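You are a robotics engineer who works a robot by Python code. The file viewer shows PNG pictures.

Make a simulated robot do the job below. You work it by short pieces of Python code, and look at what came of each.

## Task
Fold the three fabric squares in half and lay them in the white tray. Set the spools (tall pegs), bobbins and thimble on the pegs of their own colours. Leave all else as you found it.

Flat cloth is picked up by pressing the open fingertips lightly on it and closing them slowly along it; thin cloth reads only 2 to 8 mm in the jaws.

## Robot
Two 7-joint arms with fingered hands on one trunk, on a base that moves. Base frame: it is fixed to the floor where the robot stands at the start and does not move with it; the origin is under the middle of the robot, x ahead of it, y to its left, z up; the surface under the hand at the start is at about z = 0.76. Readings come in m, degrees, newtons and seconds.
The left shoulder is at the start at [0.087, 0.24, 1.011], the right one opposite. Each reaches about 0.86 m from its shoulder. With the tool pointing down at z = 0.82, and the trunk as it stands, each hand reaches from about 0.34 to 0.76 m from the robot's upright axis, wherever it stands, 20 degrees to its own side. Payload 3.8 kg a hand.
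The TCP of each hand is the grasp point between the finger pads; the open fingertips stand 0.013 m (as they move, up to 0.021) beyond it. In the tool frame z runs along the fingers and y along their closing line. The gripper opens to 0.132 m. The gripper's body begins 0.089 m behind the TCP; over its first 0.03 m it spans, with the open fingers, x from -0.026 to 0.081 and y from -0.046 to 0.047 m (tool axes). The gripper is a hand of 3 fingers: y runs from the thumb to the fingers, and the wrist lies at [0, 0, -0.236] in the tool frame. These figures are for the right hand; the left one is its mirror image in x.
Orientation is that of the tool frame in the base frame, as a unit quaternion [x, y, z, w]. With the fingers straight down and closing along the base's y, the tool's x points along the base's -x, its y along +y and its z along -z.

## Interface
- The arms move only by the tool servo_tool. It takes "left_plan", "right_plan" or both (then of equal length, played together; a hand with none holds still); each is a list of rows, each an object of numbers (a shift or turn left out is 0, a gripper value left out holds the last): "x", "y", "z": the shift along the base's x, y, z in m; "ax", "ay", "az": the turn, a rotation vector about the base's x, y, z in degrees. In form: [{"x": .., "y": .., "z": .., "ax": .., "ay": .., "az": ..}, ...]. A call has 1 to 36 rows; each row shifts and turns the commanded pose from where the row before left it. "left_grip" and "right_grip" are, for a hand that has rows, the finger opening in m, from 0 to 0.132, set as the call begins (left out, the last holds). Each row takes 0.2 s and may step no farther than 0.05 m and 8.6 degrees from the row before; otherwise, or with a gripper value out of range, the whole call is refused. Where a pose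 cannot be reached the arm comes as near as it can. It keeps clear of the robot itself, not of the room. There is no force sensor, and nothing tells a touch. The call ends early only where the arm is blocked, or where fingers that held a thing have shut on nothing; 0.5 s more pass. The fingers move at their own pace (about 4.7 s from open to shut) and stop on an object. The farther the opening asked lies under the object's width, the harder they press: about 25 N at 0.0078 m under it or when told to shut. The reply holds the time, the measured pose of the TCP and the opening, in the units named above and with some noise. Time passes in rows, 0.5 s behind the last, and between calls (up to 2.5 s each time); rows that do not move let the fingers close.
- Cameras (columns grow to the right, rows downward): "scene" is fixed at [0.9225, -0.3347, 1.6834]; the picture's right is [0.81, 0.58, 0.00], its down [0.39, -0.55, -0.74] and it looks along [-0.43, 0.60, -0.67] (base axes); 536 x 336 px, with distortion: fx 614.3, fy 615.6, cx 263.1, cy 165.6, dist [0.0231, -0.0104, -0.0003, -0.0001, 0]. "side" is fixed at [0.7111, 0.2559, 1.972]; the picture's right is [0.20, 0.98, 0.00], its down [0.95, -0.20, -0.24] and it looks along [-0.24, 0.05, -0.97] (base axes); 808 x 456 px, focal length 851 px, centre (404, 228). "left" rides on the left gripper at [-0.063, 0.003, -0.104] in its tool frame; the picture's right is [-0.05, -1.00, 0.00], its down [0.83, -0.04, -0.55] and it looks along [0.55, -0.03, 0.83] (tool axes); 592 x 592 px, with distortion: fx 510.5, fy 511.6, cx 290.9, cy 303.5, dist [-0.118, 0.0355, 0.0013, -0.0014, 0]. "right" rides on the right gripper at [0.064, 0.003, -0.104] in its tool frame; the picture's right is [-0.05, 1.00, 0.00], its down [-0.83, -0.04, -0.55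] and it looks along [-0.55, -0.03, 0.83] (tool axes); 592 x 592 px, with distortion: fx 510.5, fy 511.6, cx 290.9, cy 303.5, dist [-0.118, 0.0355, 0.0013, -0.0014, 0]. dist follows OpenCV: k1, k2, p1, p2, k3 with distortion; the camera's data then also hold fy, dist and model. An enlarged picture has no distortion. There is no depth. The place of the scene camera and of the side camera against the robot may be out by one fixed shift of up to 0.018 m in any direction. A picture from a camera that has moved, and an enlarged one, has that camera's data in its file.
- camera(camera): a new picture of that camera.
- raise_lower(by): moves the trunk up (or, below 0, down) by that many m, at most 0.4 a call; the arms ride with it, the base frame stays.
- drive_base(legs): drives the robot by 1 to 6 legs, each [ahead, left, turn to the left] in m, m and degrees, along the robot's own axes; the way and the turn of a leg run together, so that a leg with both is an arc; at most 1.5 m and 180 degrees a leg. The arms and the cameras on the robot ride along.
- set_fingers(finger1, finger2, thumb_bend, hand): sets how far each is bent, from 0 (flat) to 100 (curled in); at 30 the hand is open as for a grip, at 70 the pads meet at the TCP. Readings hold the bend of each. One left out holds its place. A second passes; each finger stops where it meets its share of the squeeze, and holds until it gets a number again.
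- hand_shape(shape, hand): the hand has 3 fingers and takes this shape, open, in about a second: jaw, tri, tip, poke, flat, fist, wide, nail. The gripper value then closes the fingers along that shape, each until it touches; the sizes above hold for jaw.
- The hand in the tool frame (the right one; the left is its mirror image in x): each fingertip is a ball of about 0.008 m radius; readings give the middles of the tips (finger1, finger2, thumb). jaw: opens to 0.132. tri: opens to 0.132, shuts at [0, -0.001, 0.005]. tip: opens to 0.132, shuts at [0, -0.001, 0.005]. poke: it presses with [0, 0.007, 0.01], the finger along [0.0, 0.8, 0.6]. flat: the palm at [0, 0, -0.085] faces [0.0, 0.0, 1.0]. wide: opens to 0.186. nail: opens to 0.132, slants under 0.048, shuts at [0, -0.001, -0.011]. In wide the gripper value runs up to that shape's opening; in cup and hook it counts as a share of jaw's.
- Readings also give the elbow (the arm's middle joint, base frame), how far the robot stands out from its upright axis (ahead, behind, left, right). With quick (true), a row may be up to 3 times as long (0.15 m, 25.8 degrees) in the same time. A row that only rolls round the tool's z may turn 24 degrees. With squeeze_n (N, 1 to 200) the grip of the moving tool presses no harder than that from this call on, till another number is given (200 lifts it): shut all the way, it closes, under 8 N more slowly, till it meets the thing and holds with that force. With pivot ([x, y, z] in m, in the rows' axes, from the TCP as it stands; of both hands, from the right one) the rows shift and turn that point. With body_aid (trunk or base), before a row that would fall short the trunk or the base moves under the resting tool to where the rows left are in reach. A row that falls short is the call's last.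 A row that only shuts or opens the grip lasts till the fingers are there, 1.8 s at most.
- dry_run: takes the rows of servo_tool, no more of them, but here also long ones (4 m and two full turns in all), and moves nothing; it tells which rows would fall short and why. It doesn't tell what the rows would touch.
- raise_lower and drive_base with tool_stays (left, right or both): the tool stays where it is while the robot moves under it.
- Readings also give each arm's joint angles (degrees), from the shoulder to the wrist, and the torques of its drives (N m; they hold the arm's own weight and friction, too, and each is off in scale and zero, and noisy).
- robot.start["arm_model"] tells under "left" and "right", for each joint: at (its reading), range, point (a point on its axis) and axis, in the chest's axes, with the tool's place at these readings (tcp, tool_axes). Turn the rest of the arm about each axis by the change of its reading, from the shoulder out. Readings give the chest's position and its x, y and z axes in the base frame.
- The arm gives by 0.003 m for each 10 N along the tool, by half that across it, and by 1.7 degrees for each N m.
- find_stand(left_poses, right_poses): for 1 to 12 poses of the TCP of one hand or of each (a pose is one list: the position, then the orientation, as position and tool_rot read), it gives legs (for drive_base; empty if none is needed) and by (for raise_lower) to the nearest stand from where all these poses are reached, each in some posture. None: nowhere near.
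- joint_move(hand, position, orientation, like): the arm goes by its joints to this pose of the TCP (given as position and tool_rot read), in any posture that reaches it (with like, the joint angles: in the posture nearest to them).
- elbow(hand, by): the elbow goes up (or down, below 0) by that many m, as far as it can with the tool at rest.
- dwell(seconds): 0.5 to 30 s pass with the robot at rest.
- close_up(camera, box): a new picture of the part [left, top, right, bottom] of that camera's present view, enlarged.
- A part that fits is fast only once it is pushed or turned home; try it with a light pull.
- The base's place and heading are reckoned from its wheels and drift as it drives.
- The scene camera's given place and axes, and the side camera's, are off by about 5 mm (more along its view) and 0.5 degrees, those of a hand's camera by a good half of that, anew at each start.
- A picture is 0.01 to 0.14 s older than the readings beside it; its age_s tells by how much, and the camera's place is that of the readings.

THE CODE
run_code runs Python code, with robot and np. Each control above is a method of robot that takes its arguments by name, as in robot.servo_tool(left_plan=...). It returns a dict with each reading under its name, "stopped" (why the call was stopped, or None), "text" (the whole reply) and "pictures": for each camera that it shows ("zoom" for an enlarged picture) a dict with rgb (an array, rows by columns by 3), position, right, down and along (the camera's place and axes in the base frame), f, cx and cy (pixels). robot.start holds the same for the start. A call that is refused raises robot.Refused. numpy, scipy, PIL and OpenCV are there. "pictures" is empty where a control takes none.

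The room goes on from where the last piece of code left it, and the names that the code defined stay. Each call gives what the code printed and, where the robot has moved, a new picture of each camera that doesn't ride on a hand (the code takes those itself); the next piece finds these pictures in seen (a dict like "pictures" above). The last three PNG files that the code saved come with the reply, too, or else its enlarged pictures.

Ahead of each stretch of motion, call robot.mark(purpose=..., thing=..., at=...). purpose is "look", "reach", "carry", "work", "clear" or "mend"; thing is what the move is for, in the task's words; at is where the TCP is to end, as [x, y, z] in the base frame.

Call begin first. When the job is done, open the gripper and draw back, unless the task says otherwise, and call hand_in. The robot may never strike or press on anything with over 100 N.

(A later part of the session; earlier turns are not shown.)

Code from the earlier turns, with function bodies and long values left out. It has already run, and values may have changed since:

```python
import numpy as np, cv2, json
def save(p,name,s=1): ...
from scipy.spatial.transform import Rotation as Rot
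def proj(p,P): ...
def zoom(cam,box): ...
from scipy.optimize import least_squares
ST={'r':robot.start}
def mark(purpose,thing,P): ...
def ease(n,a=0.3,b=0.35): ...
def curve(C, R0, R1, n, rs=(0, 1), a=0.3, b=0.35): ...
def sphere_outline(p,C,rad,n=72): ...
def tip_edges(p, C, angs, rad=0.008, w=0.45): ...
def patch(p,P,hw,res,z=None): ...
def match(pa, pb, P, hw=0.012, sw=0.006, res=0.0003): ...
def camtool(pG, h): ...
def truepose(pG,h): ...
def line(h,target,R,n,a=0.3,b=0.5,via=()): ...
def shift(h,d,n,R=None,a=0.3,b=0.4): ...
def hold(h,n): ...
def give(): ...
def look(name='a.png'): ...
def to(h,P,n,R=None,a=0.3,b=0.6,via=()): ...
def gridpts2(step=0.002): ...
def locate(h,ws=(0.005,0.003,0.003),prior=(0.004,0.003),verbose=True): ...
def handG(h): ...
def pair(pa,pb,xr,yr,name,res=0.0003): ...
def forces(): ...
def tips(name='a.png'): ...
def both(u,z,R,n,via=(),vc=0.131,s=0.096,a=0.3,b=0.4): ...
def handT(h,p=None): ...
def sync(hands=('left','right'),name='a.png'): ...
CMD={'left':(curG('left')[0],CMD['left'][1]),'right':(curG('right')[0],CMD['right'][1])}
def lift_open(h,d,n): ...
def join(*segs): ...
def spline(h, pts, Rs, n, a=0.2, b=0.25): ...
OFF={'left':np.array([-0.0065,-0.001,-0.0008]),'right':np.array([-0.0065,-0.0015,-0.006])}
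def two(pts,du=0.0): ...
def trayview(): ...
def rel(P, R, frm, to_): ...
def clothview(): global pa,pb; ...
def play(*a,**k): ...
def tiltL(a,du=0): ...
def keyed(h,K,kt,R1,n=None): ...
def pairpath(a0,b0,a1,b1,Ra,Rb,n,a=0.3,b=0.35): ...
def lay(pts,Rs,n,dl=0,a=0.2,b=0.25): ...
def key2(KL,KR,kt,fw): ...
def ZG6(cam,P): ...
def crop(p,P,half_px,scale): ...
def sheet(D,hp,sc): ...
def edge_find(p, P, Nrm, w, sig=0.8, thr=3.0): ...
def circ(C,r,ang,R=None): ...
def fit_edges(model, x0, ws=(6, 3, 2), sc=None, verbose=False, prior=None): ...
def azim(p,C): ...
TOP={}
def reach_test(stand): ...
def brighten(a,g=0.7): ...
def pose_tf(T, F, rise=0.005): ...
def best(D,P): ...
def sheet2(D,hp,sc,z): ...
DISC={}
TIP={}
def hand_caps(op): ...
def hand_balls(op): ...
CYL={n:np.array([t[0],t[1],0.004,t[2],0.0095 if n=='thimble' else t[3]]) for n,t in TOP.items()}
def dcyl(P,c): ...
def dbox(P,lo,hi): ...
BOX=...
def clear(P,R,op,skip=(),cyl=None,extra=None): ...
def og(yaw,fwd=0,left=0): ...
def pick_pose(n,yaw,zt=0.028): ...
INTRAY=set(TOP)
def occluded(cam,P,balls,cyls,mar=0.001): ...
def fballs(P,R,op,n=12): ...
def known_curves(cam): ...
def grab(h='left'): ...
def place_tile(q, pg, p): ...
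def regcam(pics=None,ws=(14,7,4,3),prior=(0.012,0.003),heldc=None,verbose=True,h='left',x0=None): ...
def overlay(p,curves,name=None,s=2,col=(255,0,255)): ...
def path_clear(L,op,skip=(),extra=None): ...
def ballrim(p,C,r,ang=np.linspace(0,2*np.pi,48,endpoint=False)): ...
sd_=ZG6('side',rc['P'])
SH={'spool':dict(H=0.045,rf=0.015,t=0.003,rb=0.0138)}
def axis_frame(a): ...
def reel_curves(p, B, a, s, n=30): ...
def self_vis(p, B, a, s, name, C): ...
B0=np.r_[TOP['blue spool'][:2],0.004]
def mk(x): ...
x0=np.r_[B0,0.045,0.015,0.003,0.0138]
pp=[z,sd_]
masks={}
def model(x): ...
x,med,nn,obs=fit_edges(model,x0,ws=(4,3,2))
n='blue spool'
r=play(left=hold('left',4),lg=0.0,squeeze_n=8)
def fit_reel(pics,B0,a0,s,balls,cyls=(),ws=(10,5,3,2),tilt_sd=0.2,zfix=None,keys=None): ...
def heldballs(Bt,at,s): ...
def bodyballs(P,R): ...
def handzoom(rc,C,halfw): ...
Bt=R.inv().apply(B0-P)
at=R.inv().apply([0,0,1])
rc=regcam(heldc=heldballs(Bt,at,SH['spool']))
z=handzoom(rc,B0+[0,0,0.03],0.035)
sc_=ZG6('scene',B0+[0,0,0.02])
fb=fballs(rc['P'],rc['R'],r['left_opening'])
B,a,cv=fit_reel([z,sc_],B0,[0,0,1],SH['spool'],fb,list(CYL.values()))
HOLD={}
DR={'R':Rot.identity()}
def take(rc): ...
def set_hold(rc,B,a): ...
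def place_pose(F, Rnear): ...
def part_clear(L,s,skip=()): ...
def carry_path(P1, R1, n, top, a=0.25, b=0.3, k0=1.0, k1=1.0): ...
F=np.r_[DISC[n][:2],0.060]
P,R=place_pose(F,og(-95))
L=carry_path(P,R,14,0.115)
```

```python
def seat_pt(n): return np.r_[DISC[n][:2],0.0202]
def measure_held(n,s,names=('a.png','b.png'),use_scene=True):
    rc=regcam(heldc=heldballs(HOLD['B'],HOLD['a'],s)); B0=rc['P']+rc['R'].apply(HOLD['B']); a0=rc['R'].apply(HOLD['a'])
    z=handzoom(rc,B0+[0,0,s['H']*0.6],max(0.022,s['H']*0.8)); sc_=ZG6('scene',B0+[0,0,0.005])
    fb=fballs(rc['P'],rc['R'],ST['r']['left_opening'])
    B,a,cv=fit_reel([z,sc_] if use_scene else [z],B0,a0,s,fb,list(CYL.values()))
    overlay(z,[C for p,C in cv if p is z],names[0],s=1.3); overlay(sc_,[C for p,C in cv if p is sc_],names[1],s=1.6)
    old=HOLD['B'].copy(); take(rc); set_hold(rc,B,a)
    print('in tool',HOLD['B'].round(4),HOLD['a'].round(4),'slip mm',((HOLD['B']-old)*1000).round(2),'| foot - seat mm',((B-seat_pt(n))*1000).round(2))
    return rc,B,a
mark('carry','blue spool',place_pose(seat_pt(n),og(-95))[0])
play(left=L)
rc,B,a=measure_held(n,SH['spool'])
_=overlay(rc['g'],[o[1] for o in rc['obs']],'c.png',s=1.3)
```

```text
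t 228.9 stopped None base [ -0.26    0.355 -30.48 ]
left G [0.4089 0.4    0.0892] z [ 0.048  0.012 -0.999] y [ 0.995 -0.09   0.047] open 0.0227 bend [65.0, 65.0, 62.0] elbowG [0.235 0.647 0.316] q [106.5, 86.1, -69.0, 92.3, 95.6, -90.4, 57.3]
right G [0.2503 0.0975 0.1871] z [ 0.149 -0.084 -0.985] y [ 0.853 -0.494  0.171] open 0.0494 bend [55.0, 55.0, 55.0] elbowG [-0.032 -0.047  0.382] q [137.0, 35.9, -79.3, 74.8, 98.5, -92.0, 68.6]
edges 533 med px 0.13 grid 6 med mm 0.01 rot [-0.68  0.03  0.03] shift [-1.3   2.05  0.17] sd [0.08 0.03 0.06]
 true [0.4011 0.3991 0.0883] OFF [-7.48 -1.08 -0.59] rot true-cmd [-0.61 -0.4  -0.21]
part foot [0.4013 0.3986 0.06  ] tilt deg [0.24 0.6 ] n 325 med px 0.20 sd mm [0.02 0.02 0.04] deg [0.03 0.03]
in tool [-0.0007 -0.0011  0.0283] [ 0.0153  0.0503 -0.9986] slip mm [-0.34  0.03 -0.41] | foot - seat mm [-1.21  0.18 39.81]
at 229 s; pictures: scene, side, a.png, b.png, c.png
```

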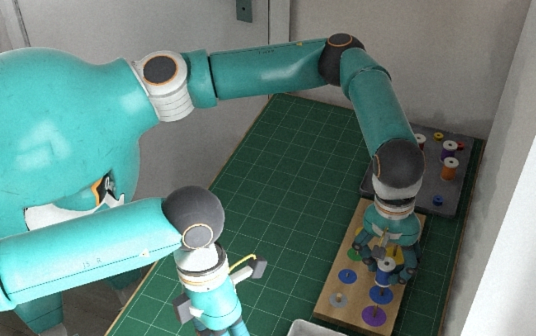

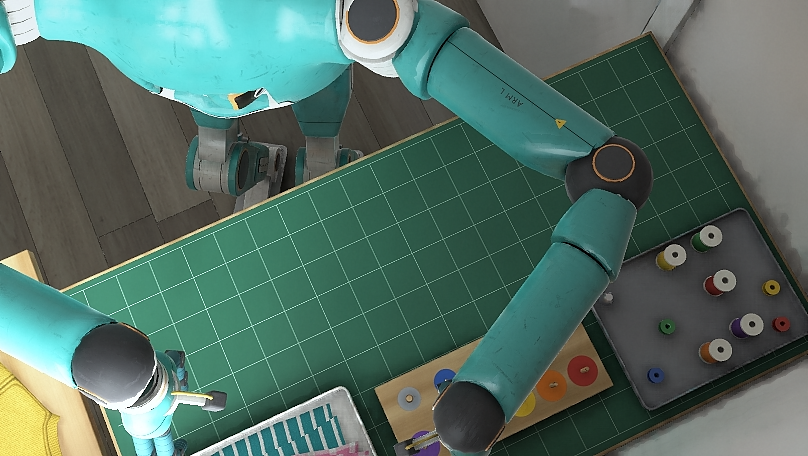

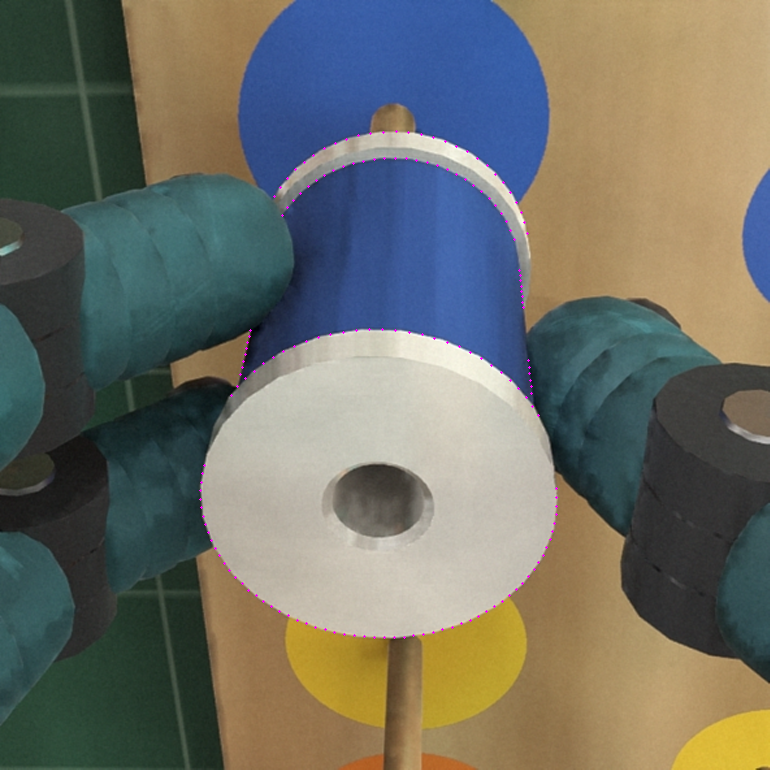

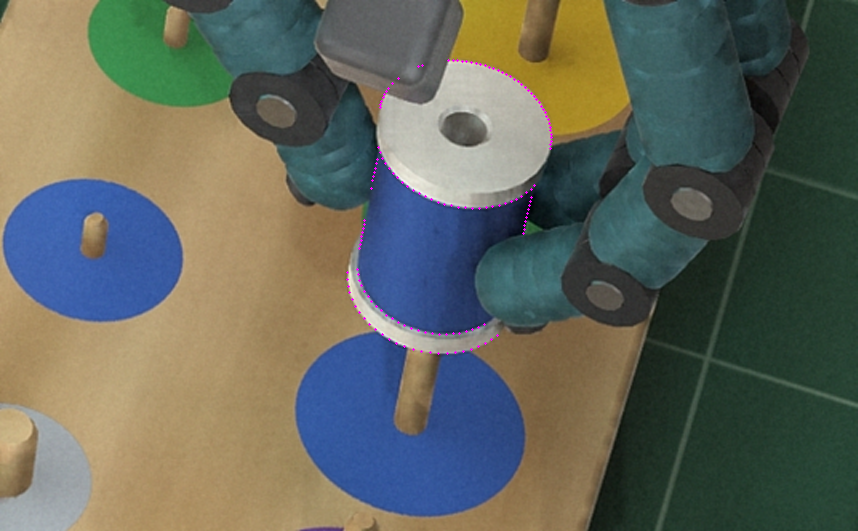

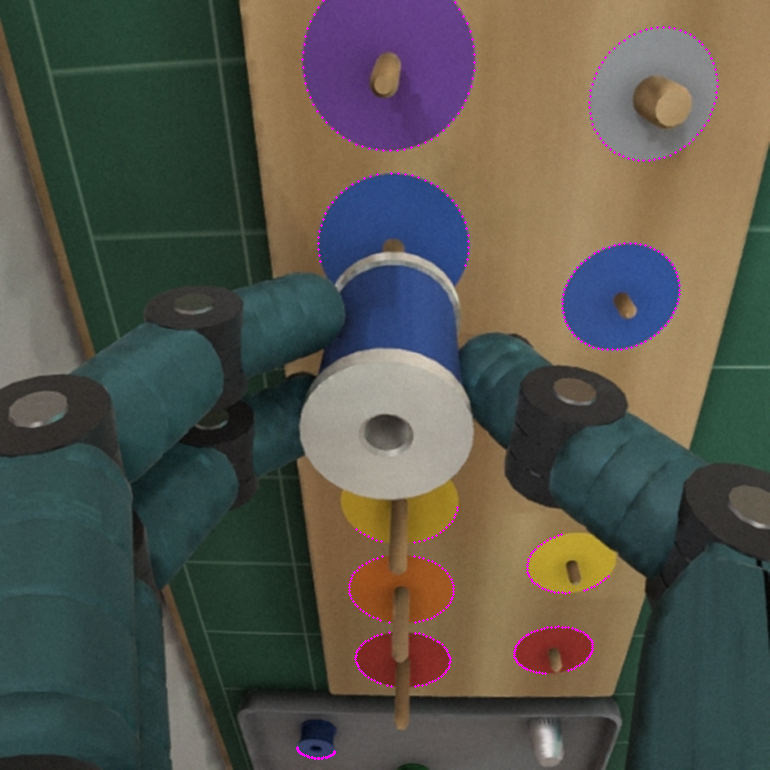

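```python
def insert_path(n,gap=0.0003,nrows=8,fix=0.45):
    P,R=place_pose(seat_pt(n)+[0,0,gap],DR['R']*CMD['left'][1]); p0,R0=CMD['left']; p1=P-OFF['left']
    free=(p0[2]-p1[2])-(TIP[n][2]-0.0202)+gap   # way down before the peg enters
    s=ease(nrows,0.6,0.35); rv=(R*R0.inv()).as_rotvec(); L=[]
    for k in s:
        dz=k*(p0[2]-p1[2]); c=np.clip(dz/(free*fix),0,1) if k>0 else 0; c=c**0.5
        L.append((np.r_[p0[:2]+(p1-p0)[:2]*c,p0[2]-dz],Rot.from_rotvec(rv*c)*R0))
    return L
L=insert_path(n); print((np.array([p for p,_ in L])*1000).round(1))
play(left=L)
rc,B,a=measure_held(n,SH['spool'])
```

```text
[[408.6 400.2  88.9]
 [409.2 400.   87.7]
 [409.7 399.7  84.2]
 [409.7 399.7  78.7]
 [409.7 399.7  71.8]
 [409.7 399.7  64.4]
 [409.7 399.7  57. ]
 [409.7 399.7  51.5]
 [409.7 399.7  49.4]]
t 230.8 stopped None base [ -0.26    0.355 -30.48 ]
left G [0.4096 0.4    0.0496] z [ 0.046  0.021 -0.999] y [ 0.995 -0.084  0.044] open 0.0227 bend [65.0, 65.0, 62.0] elbowG [0.238 0.646 0.302] q [102.5, 84.9, -69.9, 92.6, 93.5, -86.2, 58.3]
right G [0.2504 0.0974 0.187 ] z [ 0.149 -0.084 -0.985] y [ 0.853 -0.494  0.171] open 0.0494 bend [55.0, 55.0, 55.0] elbowG [-0.032 -0.047  0.382] q [136.9, 35.9, -79.3, 74.8, 98.5, -92.0, 68.6]
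edges 505 med px 0.13 grid 0 med mm 0.00 rot [-0.74  0.14  0.19] shift [0.4  1.33 0.94] sd [0.05 0.02 0.04]
 true [0.402  0.3989 0.049 ] OFF [-7.68 -0.89 -0.4 ] rot true-cmd [-0.77  0.03  0.29]
part foot [0.4021 0.3985 0.0207] tilt deg [0.43 0.13] n 316 med px 0.33 sd mm [0.02 0.02 0.04] deg [0.03 0.03]
in tool [-0.0007 -0.001   0.0283] [ 0.0147  0.0503 -0.9986] slip mm [-0.    0.01 -0.05] | foot - seat mm [-0.4   0.1   0.54]
at 231 s; pictures: scene, side, a.png, b.png
```

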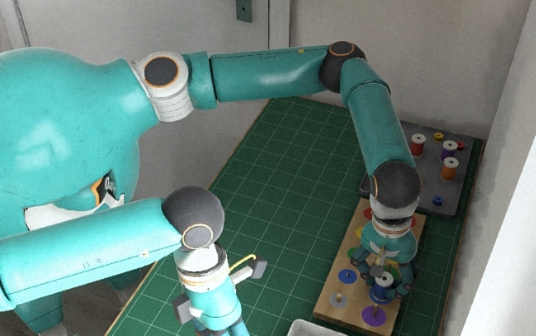

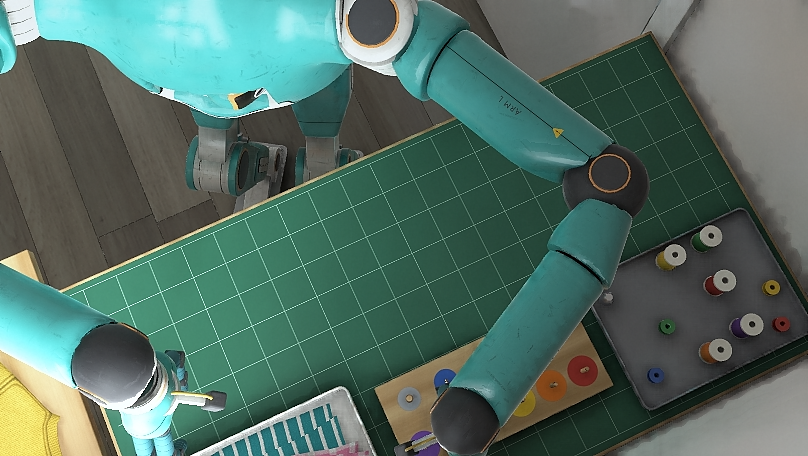

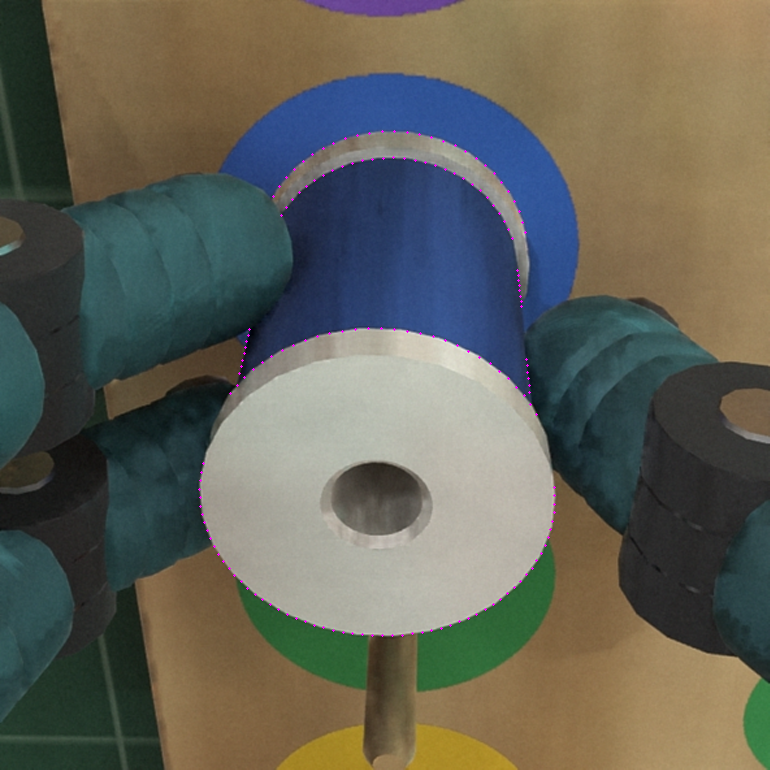

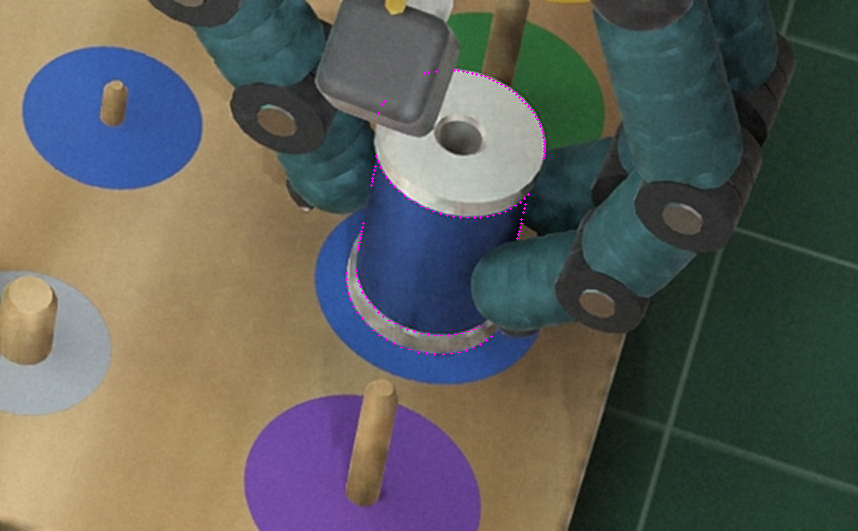

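```python
SP=np.array([0,0.0004,0.0047])
OFFS=[((0.327,0.718),np.array([-6.5,-1.6,-0.4])/1000),((0.402,0.399),np.array([-7.6,-1.0,-0.5])/1000),((0.334,0.55),np.array([-7.3,-1.2,-0.7])/1000)]
def off_at(P):
    w=np.array([1/(np.hypot(P[0]-k[0],P[1]-k[1])**2+1e-4)**2 for k,_ in OFFS]); return (w[:,None]*np.array([o for _,o in OFFS])).sum(0)/w.sum()
def placed(n,s): CYL[n]=np.r_[DISC[n][:2],0.0202,0.0202+s['H'],s['rf']]; CYL.pop('peg '+n,None)
def leave_path(P1,R1,n,top,rise,a=0.25,b=0.3):
    # straight up by rise, then over and down in one sweep
    p0,R0=CMD['left']; p1=np.array(P1)-off_at(P1); zt=top-OFF['left'][2]; d=(p1-p0)*[1,1,0]
    C=[p0,p0+[0,0,rise],p0+[0,0,rise*1.5],np.r_[p0[:2],zt+0.01],np.r_[(p0+d*0.5)[:2],zt+0.012],np.r_[p1[:2],zt+0.008],p1]
    return curve(C,R0,R1,n,rs=(0.15,0.92),a=a,b=b)
placed(n,SH['spool']); prev=n
n='yellow spool'; P,R=pick_pose(n,-100)
L=leave_path(P+[0,0,0.046],R,15,0.12,0.045)
print((np.array([p for p,_ in L])*1000).round(0)[:6]); print(path_clear(L,0.04),path_clear(L,0.04,[prev]))
mark('clear',prev,CMD['left'][0]+OFF['left']+[0,0,0.05])
play(left=hold('left',1),lg=0.04,quiet=True)
mark('reach',n,P)
play(left=L); OFF['left']=off_at(P)
rc=regcam(); _=overlay(rc['g'],[o[1] for o in rc['obs']],'a.png',s=1.3)
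save(ZG6('scene',seat_pt(prev)+[0,0,0.02]),'b.png',1.5)
```

```text
[[410. 400.  49.]
 [410. 400.  57.]
 [410. 400.  79.]
 [406. 415. 106.]
 [398. 449. 117.]
 [390. 485. 122.]]
(0.0052, 'blue spool') (0.0174, 'board')
t 235.2 stopped None base [ -0.26    0.355 -30.48 ]
left G [0.3221 0.7768 0.0791] z [ 0.043 -0.007 -0.999] y [ 0.985 -0.17   0.044] open 0.041 bend [58.0, 58.0, 57.0] elbowG [0.022 0.804 0.388] q [99.7, 136.5, -92.4, 96.9, 112.6, -71.1, 0.6]
right G [0.2504 0.0973 0.1871] z [ 0.149 -0.084 -0.985] y [ 0.853 -0.494  0.171] open 0.0494 bend [55.0, 55.0, 55.0] elbowG [-0.032 -0.047  0.382] q [137.0, 35.9, -79.2, 74.8, 98.5, -92.1, 68.6]
edges 164 med px 0.11 grid 145 med mm 0.04 rot [-0.42 -0.39 -0.  ] shift [-0.39  1.    1.45] sd [0.07 0.06 0.04]
 true [0.316  0.7755 0.0797] OFF [-5.53 -1.28  0.64] rot true-cmd [-0.44 -0.5   0.23]
at 235 s; pictures: scene, side, a.png, b.png
```

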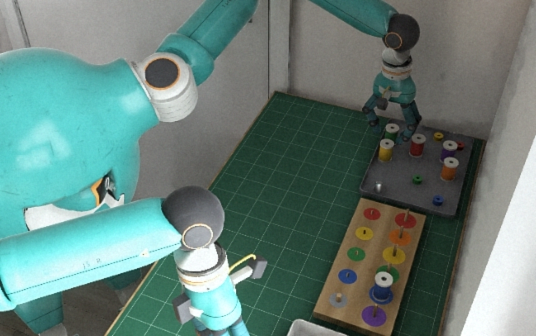

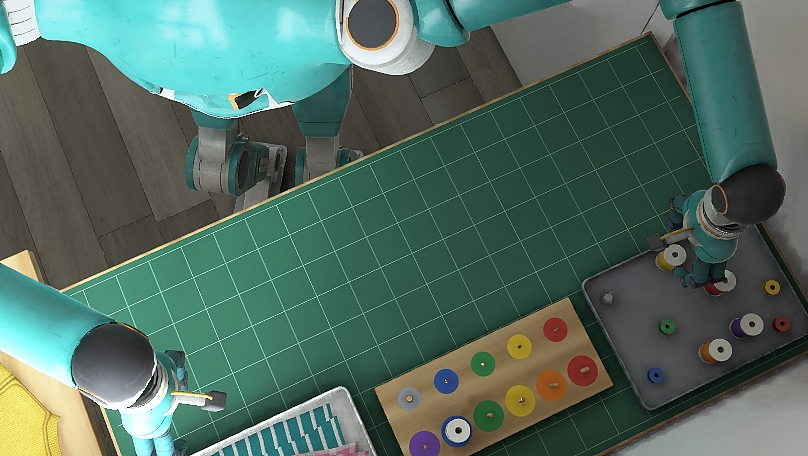

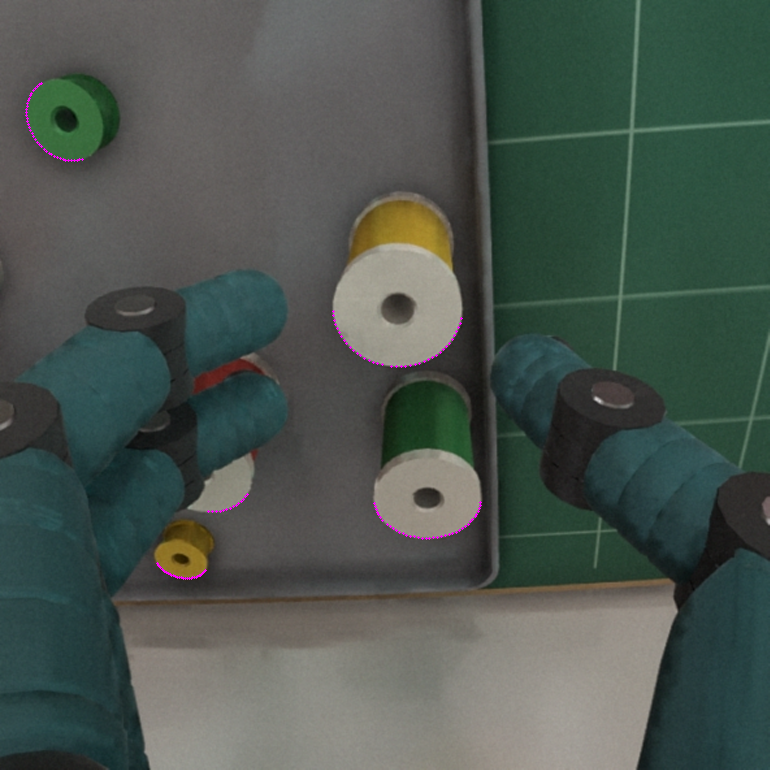

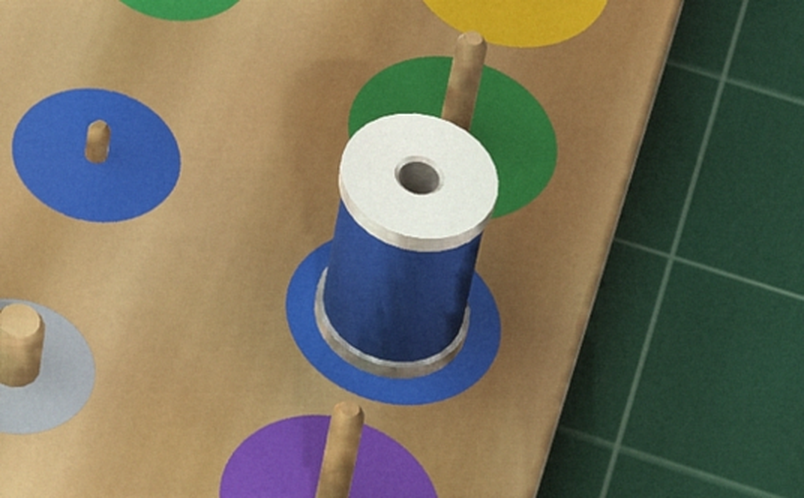

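```python
def note_off(rc): OFFS.append((tuple(rc['P'][:2]),rc['P']-CMD['left'][0]))
def grasp_spool(n,yaw,rc):
    take(rc); note_off(rc); s=SH['spool']; P,R=pick_pose(n,yaw); L=line('left',P,R,5,a=0.35,b=0.55)
    print('clear',path_clear(L,ST['r']['left_opening'],[n]),path_clear(L,ST['r']['left_opening']))
    r=play(left=L,quiet=True); assert not r['stopped']
    r=play(left=hold('left',1),lg=0.0,squeeze_n=8,quiet=True); print('open',r['left_opening'],r['left_fingertips'])
    INTRAY.discard(n); CYL.pop(n); B0=np.r_[TOP[n][:2],0.004]; Rt=DR['R']*R
    HOLD['B']=Rt.inv().apply(B0-P); HOLD['a']=Rt.inv().apply([0,0,1])
    return measure_held(n,s)
def carry(n,s,Rn,nrows,top,gap=0.008):
    F=np.r_[DISC[n][:2],TIP[n][2]+gap]; P,R=place_pose(F,Rn); o=off_at(P)
    L=carry_path(P-o+OFF['left'],R,nrows,top)
    c1=path_clear(L,ST['r']['left_opening']); c2=part_clear(L,s,['peg '+n]); print('clear',c1,c2)
    assert c1[0]>0.002 and c2[0]>0.003
    mark('carry',n,place_pose(seat_pt(n),Rn)[0]); r=play(left=L); OFF['left']=o
    out=measure_held(n,s); note_off(out[0]); return out
rc,B,a=grasp_spool(n,-100,rc)
assert 0.019<ST['r']['left_opening']<0.026 and a[2]>0.998
rc,B,a=carry(n,SH['spool'],og(-97),13,0.115)
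```

```text
clear (0.0054, 'rim near') (0.0054, 'rim near')
open 0.0226 [[-0.0119, 0.0175, 0.0045], [0.0115, 0.0188, 0.0056], [0.0001, -0.0198, 0.0034]]
edges 56 med px 0.10 grid 77 med mm 0.00 rot [-0.49 -0.34  0.03] shift [-0.8   0.57 -0.84] sd [0.19 0.13 0.1 ]
 true [0.3151 0.7751 0.0313] OFF [-5.4  -1.29 -0.76] rot true-cmd [-0.35 -0.48  0.27]
part foot [0.3167 0.7747 0.0041] tilt deg [0.73 0.2 ] n 342 med px 0.17 sd mm [0.02 0.02 0.03] deg [0.03 0.03]
in tool [-0.      0.0002  0.0272] [ 0.0009  0.0631 -0.998 ] slip mm [-0.18  1.11 -1.45] | foot - seat mm [-85.83 280.32 -16.09]
clear (0.0069, 'rim near') (0.0077, 'rim near')
t 241.4 stopped None base [ -0.26    0.355 -30.48 ]
left G [0.408  0.4954 0.0869] z [ 0.054 -0.004 -0.999] y [ 0.99  -0.129  0.054] open 0.0211 bend [64.0, 64.0, 63.0] elbowG [0.19  0.714 0.333] q [99.0, 100.5, -67.2, 96.9, 99.5, -84.7, 44.9]
right G [0.2503 0.0975 0.1871] z [ 0.149 -0.084 -0.985] y [ 0.853 -0.494  0.171] open 0.0494 bend [55.0, 55.0, 55.0] elbowG [-0.032 -0.047  0.382] q [136.9, 35.9, -79.3, 74.8, 98.5, -91.9, 68.6]
edges 330 med px 0.16 grid 3 med mm 0.06 rot [-0.77 -0.11  0.1 ] shift [-0.02  1.72  0.92] sd [0.12 0.05 0.07]
 true [0.4007 0.4946 0.0863] OFF [-7.3  -1.19 -1.06] rot true-cmd [-0.96 -0.08 -0.04]
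part foot [0.4026 0.494  0.059 ] tilt deg [0.4  0.35] n 321 med px 0.34 sd mm [0.02 0.03 0.05] deg [0.03 0.03]
in tool [-0.      0.0004  0.0273] [-0.0034  0.0637 -0.998 ] slip mm [-0.01  0.16  0.1 ] | foot - seat mm [ 0.08 -0.39 38.85]
at 241 s; pictures: scene, side, a.png, b.png
```

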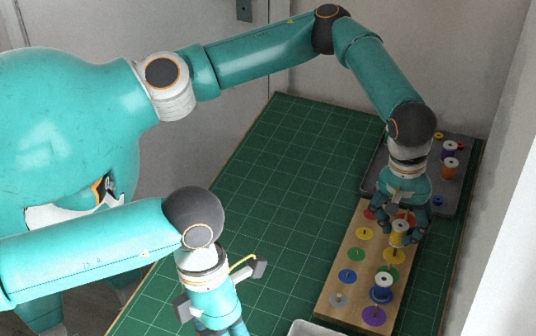

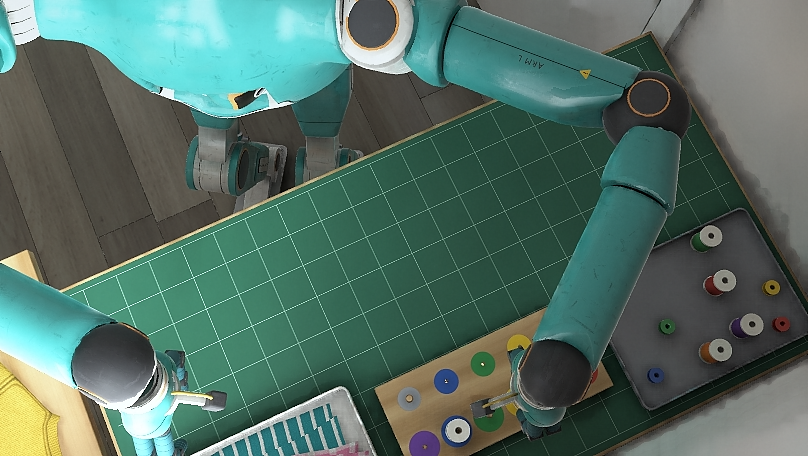

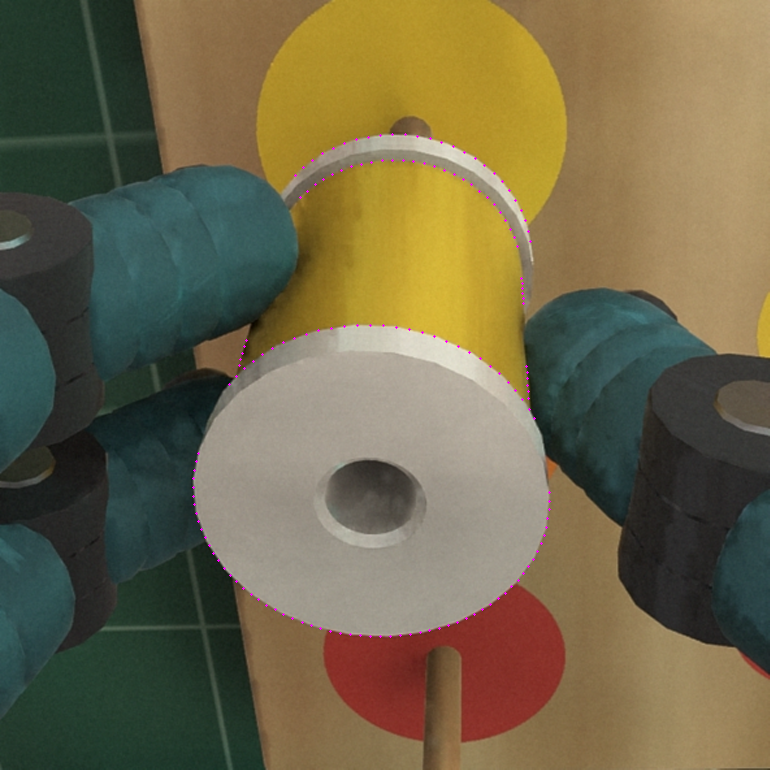

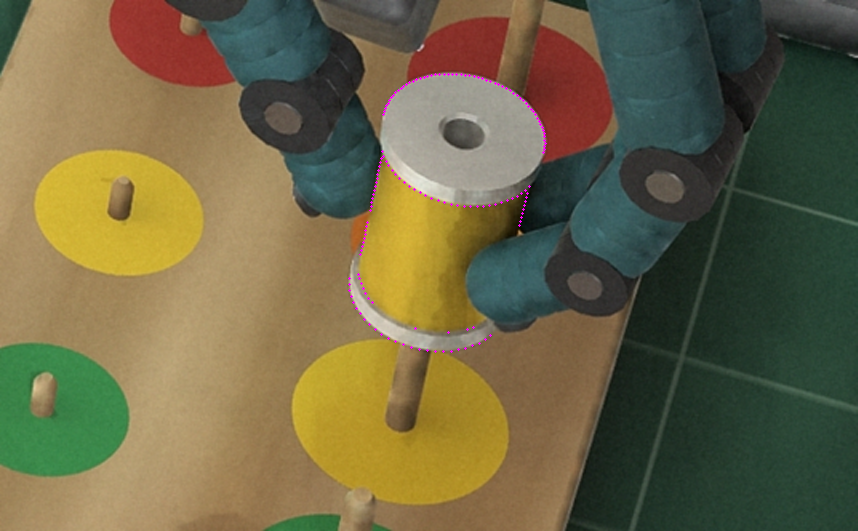

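```python
def insert(n,s,nrows=8,gap=0.0001):
    r=play(left=insert_path(n,gap,nrows),quiet=True)
    rc,B,a=measure_held(n,s); d=B-seat_pt(n)
    ok=np.hypot(d[0],d[1])<0.0016 and d[2]<0.0016 and not r['stopped']; print('seated',ok); return ok
def next_hover(prev,s,n,P,R,up,nrows,top,rise,op,op_release=None):
    placed(prev,s); L=leave_path(P+[0,0,up],R,nrows,top,rise)
    c1,c2=path_clear(L,op),path_clear(L,op,[prev]); print('clear',c1,c2); assert c1[0]>0.002 and c2[0]>0.003
    mark('clear',prev,CMD['left'][0]+OFF['left']+[0,0,rise])
    play(left=hold('left',1),lg=op_release or op,quiet=True)
    mark('reach',n,P); play(left=L,lg=op if op_release else None); OFF['left']=off_at(P)
    rc=regcam(); overlay(rc['g'],[o[1] for o in rc['obs']],'a.png',s=1.3)
    save(ZG6('scene',seat_pt(prev)+[0,0,0.02]),'b.png',1.5); return rc
assert insert(n,SH['spool'])
prev=n; n='orange spool'; yaw=-90; P,R=pick_pose(n,yaw)
rc=next_hover(prev,SH['spool'],n,P,R,0.046,13,0.12,0.045,0.038)
```

```text
edges 333 med px 0.16 grid 0 med mm 0.00 rot [-0.61  0.06  0.07] shift [0.02 0.74 1.21] sd [0.08 0.04 0.05]
 true [0.3999 0.4952 0.0481] OFF [-7.86 -0.73 -0.51] rot true-cmd [-0.56  0.06 -0.05]
part foot [0.4019 0.4951 0.0207] tilt deg [ 0.17 -0.37] n 330 med px 0.16 sd mm [0.02 0.02 0.04] deg [0.03 0.03]
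in tool [0.     0.0004 0.0275] [-0.0029  0.0643 -0.9979] slip mm [ 0.04 -0.03  0.13] | foot - seat mm [-0.64  0.69  0.52]
seated True
clear (0.0044, 'yellow spool') (0.0078, 'back wall')
t 247.4 stopped None base [ -0.26    0.355 -30.48 ]
left G [0.4613 0.7674 0.0788] z [ 0.042 -0.002 -0.999] y [ 0.999 -0.002  0.042] open 0.0373 bend [59.0, 58.0, 59.0] elbowG [0.154 0.748 0.342] q [83.9, 109.6, -72.4, 58.5, 114.4, -80.0, 1.3]
right G [0.2503 0.0972 0.1871] z [ 0.149 -0.084 -0.985] y [ 0.853 -0.494  0.171] open 0.0494 bend [55.0, 55.0, 55.0] elbowG [-0.032 -0.047  0.382] q [136.9, 35.9, -79.3, 74.8, 98.5, -91.9, 68.6]
edges 199 med px 0.07 grid 0 med mm 0.00 rot [-0.69 -0.26  0.02] shift [-1.01  1.29 -1.23] sd [0.1  0.05 0.06]
 true [0.4546 0.766  0.0768] OFF [-6.71 -1.54 -1.89] rot true-cmd [-0.82 -0.3  -0.08]
at 247 s; pictures: scene, side, a.png, b.png
```

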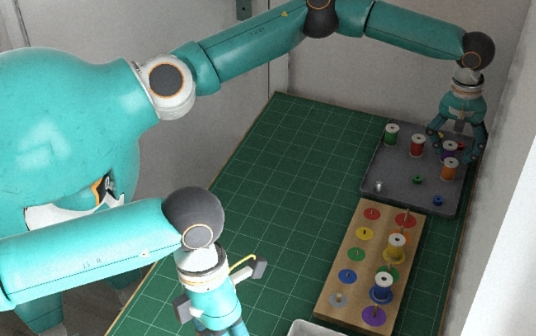

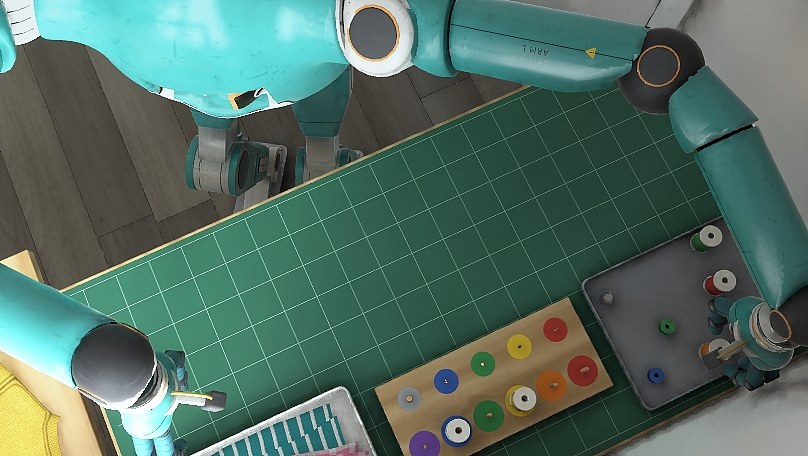

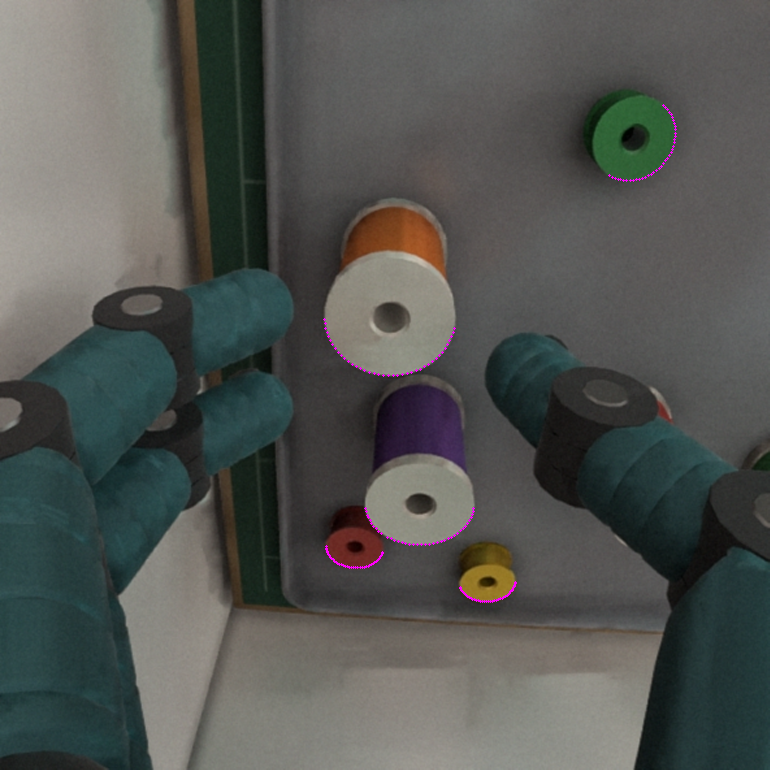

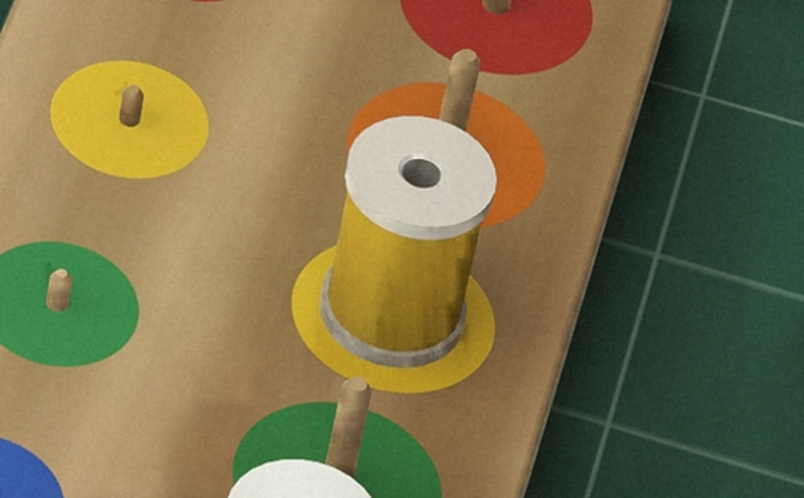

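```python
SP=np.array([0,0.0008,0.0047])
rc,B,a=grasp_spool(n,yaw,rc)
assert 0.019<ST['r']['left_opening']<0.026 and a[2]>0.998
rc,B,a=carry(n,SH['spool'],og(-92),12,0.112)
```

```text
clear (0.0066, 'back wall') (0.0043, 'orange spool')
open 0.0193 [[-0.0119, 0.0178, 0.0054], [0.0121, 0.0177, 0.0066], [-0.0001, -0.0202, 0.0046]]
edges 148 med px 0.10 grid 0 med mm 0.00 rot [-0.71 -0.38  0.08] shift [-0.84  1.14  0.51] sd [0.1  0.05 0.06]
 true [0.4545 0.7661 0.0328] OFF [-7.05 -1.55 -1.78] rot true-cmd [-0.74 -0.34 -0.01]
part foot [0.4564 0.766  0.0041] tilt deg [-0.34 -0.1 ] n 322 med px 0.13 sd mm [0.02 0.02 0.03] deg [0.03 0.03]
in tool [0.0003 0.0006 0.0288] [-0.0146  0.0418 -0.999 ] slip mm [-0.08  0.96  0.08] | foot - seat mm [ 53.9  223.62 -16.12]
clear (0.0106, 'back wall') (0.0146, 'rim far')
t 253.0 stopped None base [ -0.26    0.355 -30.48 ]
left G [0.4081 0.5434 0.0903] z [ 0.04  -0.007 -0.999] y [ 0.998 -0.037  0.041] open 0.0212 bend [64.0, 64.0, 63.0] elbowG [0.169 0.735 0.34 ] q [86.8, 105.9, -57.2, 95.4, 102.3, -84.1, 43.2]
right G [0.2504 0.0974 0.187 ] z [ 0.149 -0.084 -0.985] y [ 0.853 -0.494  0.171] open 0.0494 bend [55.0, 55.0, 55.0] elbowG [-0.032 -0.047  0.382] q [136.9, 35.9, -79.3, 74.8, 98.5, -91.9, 68.6]
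edges 273 med px 0.16 grid 22 med mm 0.03 rot [-0.67 -0.18  0.11] shift [-0.43  1.19  0.85] sd [0.08 0.04 0.06]
 true [0.4006 0.5422 0.0894] OFF [-7.4  -1.58 -0.21] rot true-cmd [-0.88 -0.48 -0.05]
part foot [0.4021 0.5415 0.0611] tilt deg [0.52 1.36] n 327 med px 0.15 sd mm [0.02 0.02 0.03] deg [0.03 0.03]
in tool [-0.0002  0.0003  0.0284] [ 0.0069  0.0525 -0.9986] slip mm [-0.49 -0.33 -0.4 ] | foot - seat mm [-0.41 -0.93 40.87]
at 253 s; pictures: scene, side, a.png, b.png
```

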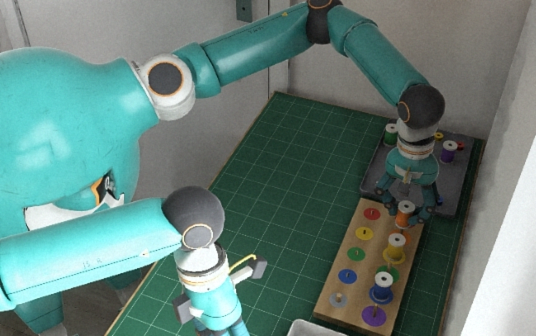

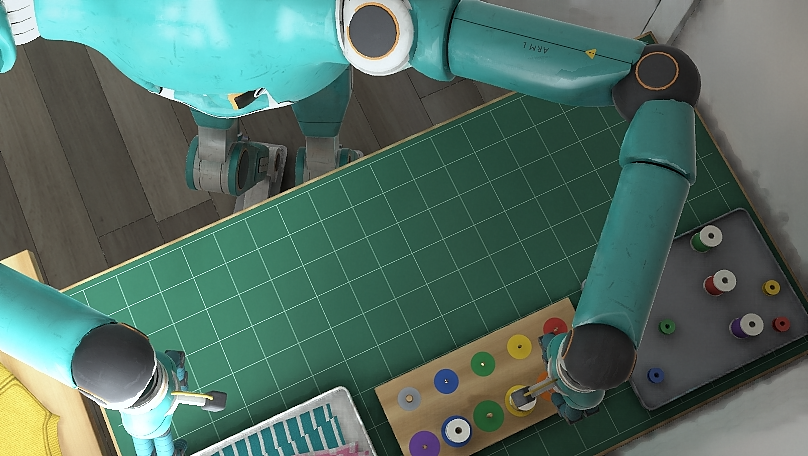

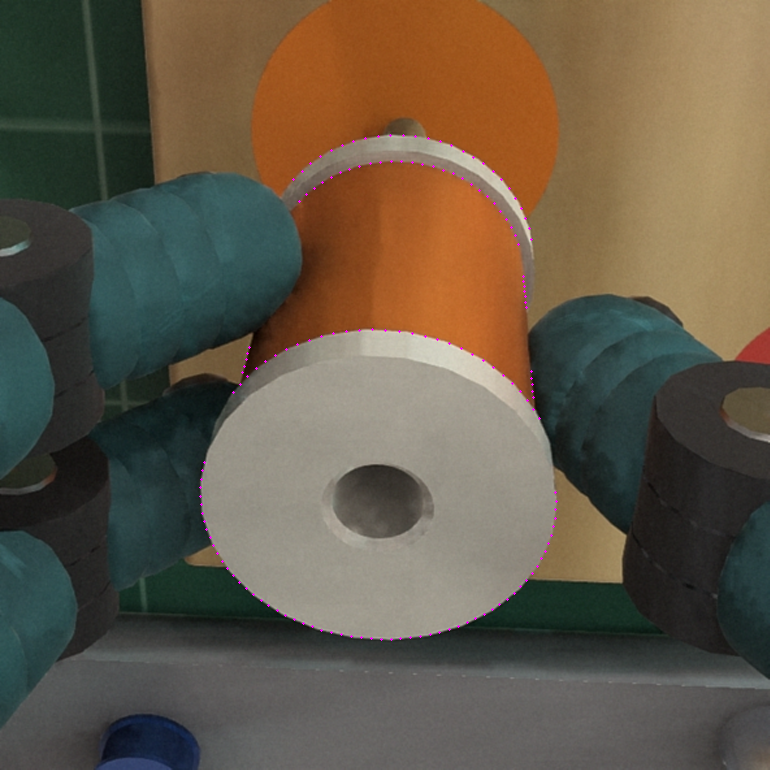

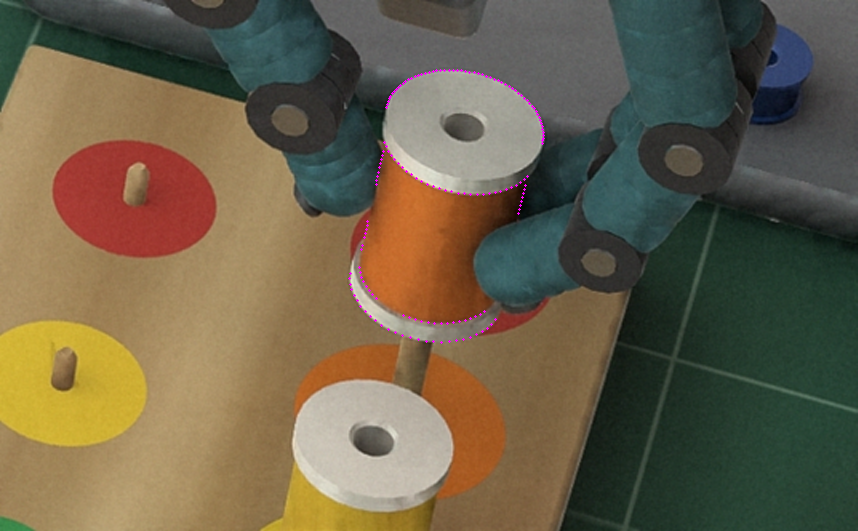

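```python
BIAS=np.array([0.0004,-0.0003,0])
def insert_path(n,gap=0.0003,nrows=8,fix=0.45):
    P,R=place_pose(seat_pt(n)+[0,0,gap]+BIAS,DR['R']*CMD['left'][1]); p0,R0=CMD['left']; p1=P-OFF['left']
    free=(p0[2]-p1[2])-(TIP[n][2]-0.0202)+gap
    s=ease(nrows,0.6,0.35); rv=(R*R0.inv()).as_rotvec(); L=[]
    for k in s:
        dz=k*(p0[2]-p1[2]); c=np.clip(dz/(free*fix),0,1)**0.5 if k>0 else 0
        L.append((np.r_[p0[:2]+(p1-p0)[:2]*c,p0[2]-dz],Rot.from_rotvec(rv*c)*R0))
    return L
assert insert(n,SH['spool'])
prev=n; n='purple spool'; yaw=-122; P,R=pick_pose(n,yaw)
play(left=leave_path(P+[0,0,0.046],R,13,0.12,0.045)+[(P-off_at(P),R)],dry=True)
rc=next_hover(prev,SH['spool'],n,P,R,0.046,13,0.12,0.045,0.039)
```

```text
edges 221 med px 0.15 grid 0 med mm 0.00 rot [-0.75 -0.16  0.09] shift [-0.25  1.72  1.23] sd [0.09 0.05 0.07]
 true [0.4014 0.5422 0.0493] OFF [-7.2  -1.51  0.47] rot true-cmd [-0.72 -0.15 -0.01]
part foot [0.403  0.5423 0.0209] tilt deg [ 0.33 -0.18] n 264 med px 0.17 sd mm [0.02 0.03 0.04] deg [0.04 0.03]
in tool [-0.0001  0.0003  0.0284] [ 0.0066  0.0526 -0.9986] slip mm [ 0.03 -0.01  0.02] | foot - seat mm [ 0.43 -0.12  0.75]
seated True
left 14 max step 0.046 3.75
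every row is in reach
left fingertips at the last pose, as now bent (base frame): [[0.657, 0.735, 0.789], [0.665, 0.758, 0.788], [0.625, 0.758, 0.788]]
clear (0.0052, 'orange spool') (0.0177, 'board')
t 259.0 stopped None base [ -0.26    0.355 -30.48 ]
left G [0.4505 0.8242 0.0806] z [ 0.038 -0.025 -0.999] y [ 0.847 -0.53   0.046] open 0.0384 bend [58.0, 58.0, 59.0] elbowG [0.154 0.749 0.34 ] q [83.3, 109.5, -78.1, 47.3, 121.7, -81.0, -43.0]
right G [0.2504 0.0973 0.187 ] z [ 0.149 -0.084 -0.985] y [ 0.853 -0.494  0.171] open 0.0494 bend [55.0, 55.0, 55.0] elbowG [-0.032 -0.047  0.382] q [136.8, 35.9, -79.3, 74.8, 98.4, -91.9, 68.6]
edges 120 med px 0.10 grid 0 med mm 0.00 rot [-0.81 -0.27  0.13] shift [-0.19  1.87  0.47] sd [0.15 0.12 0.08]
 true [0.4441 0.8231 0.0786] OFF [-5.84 -1.13 -1.8 ] rot true-cmd [-0.99 -0.44  0.07]
at 259 s; pictures: scene, side, a.png, b.png
```

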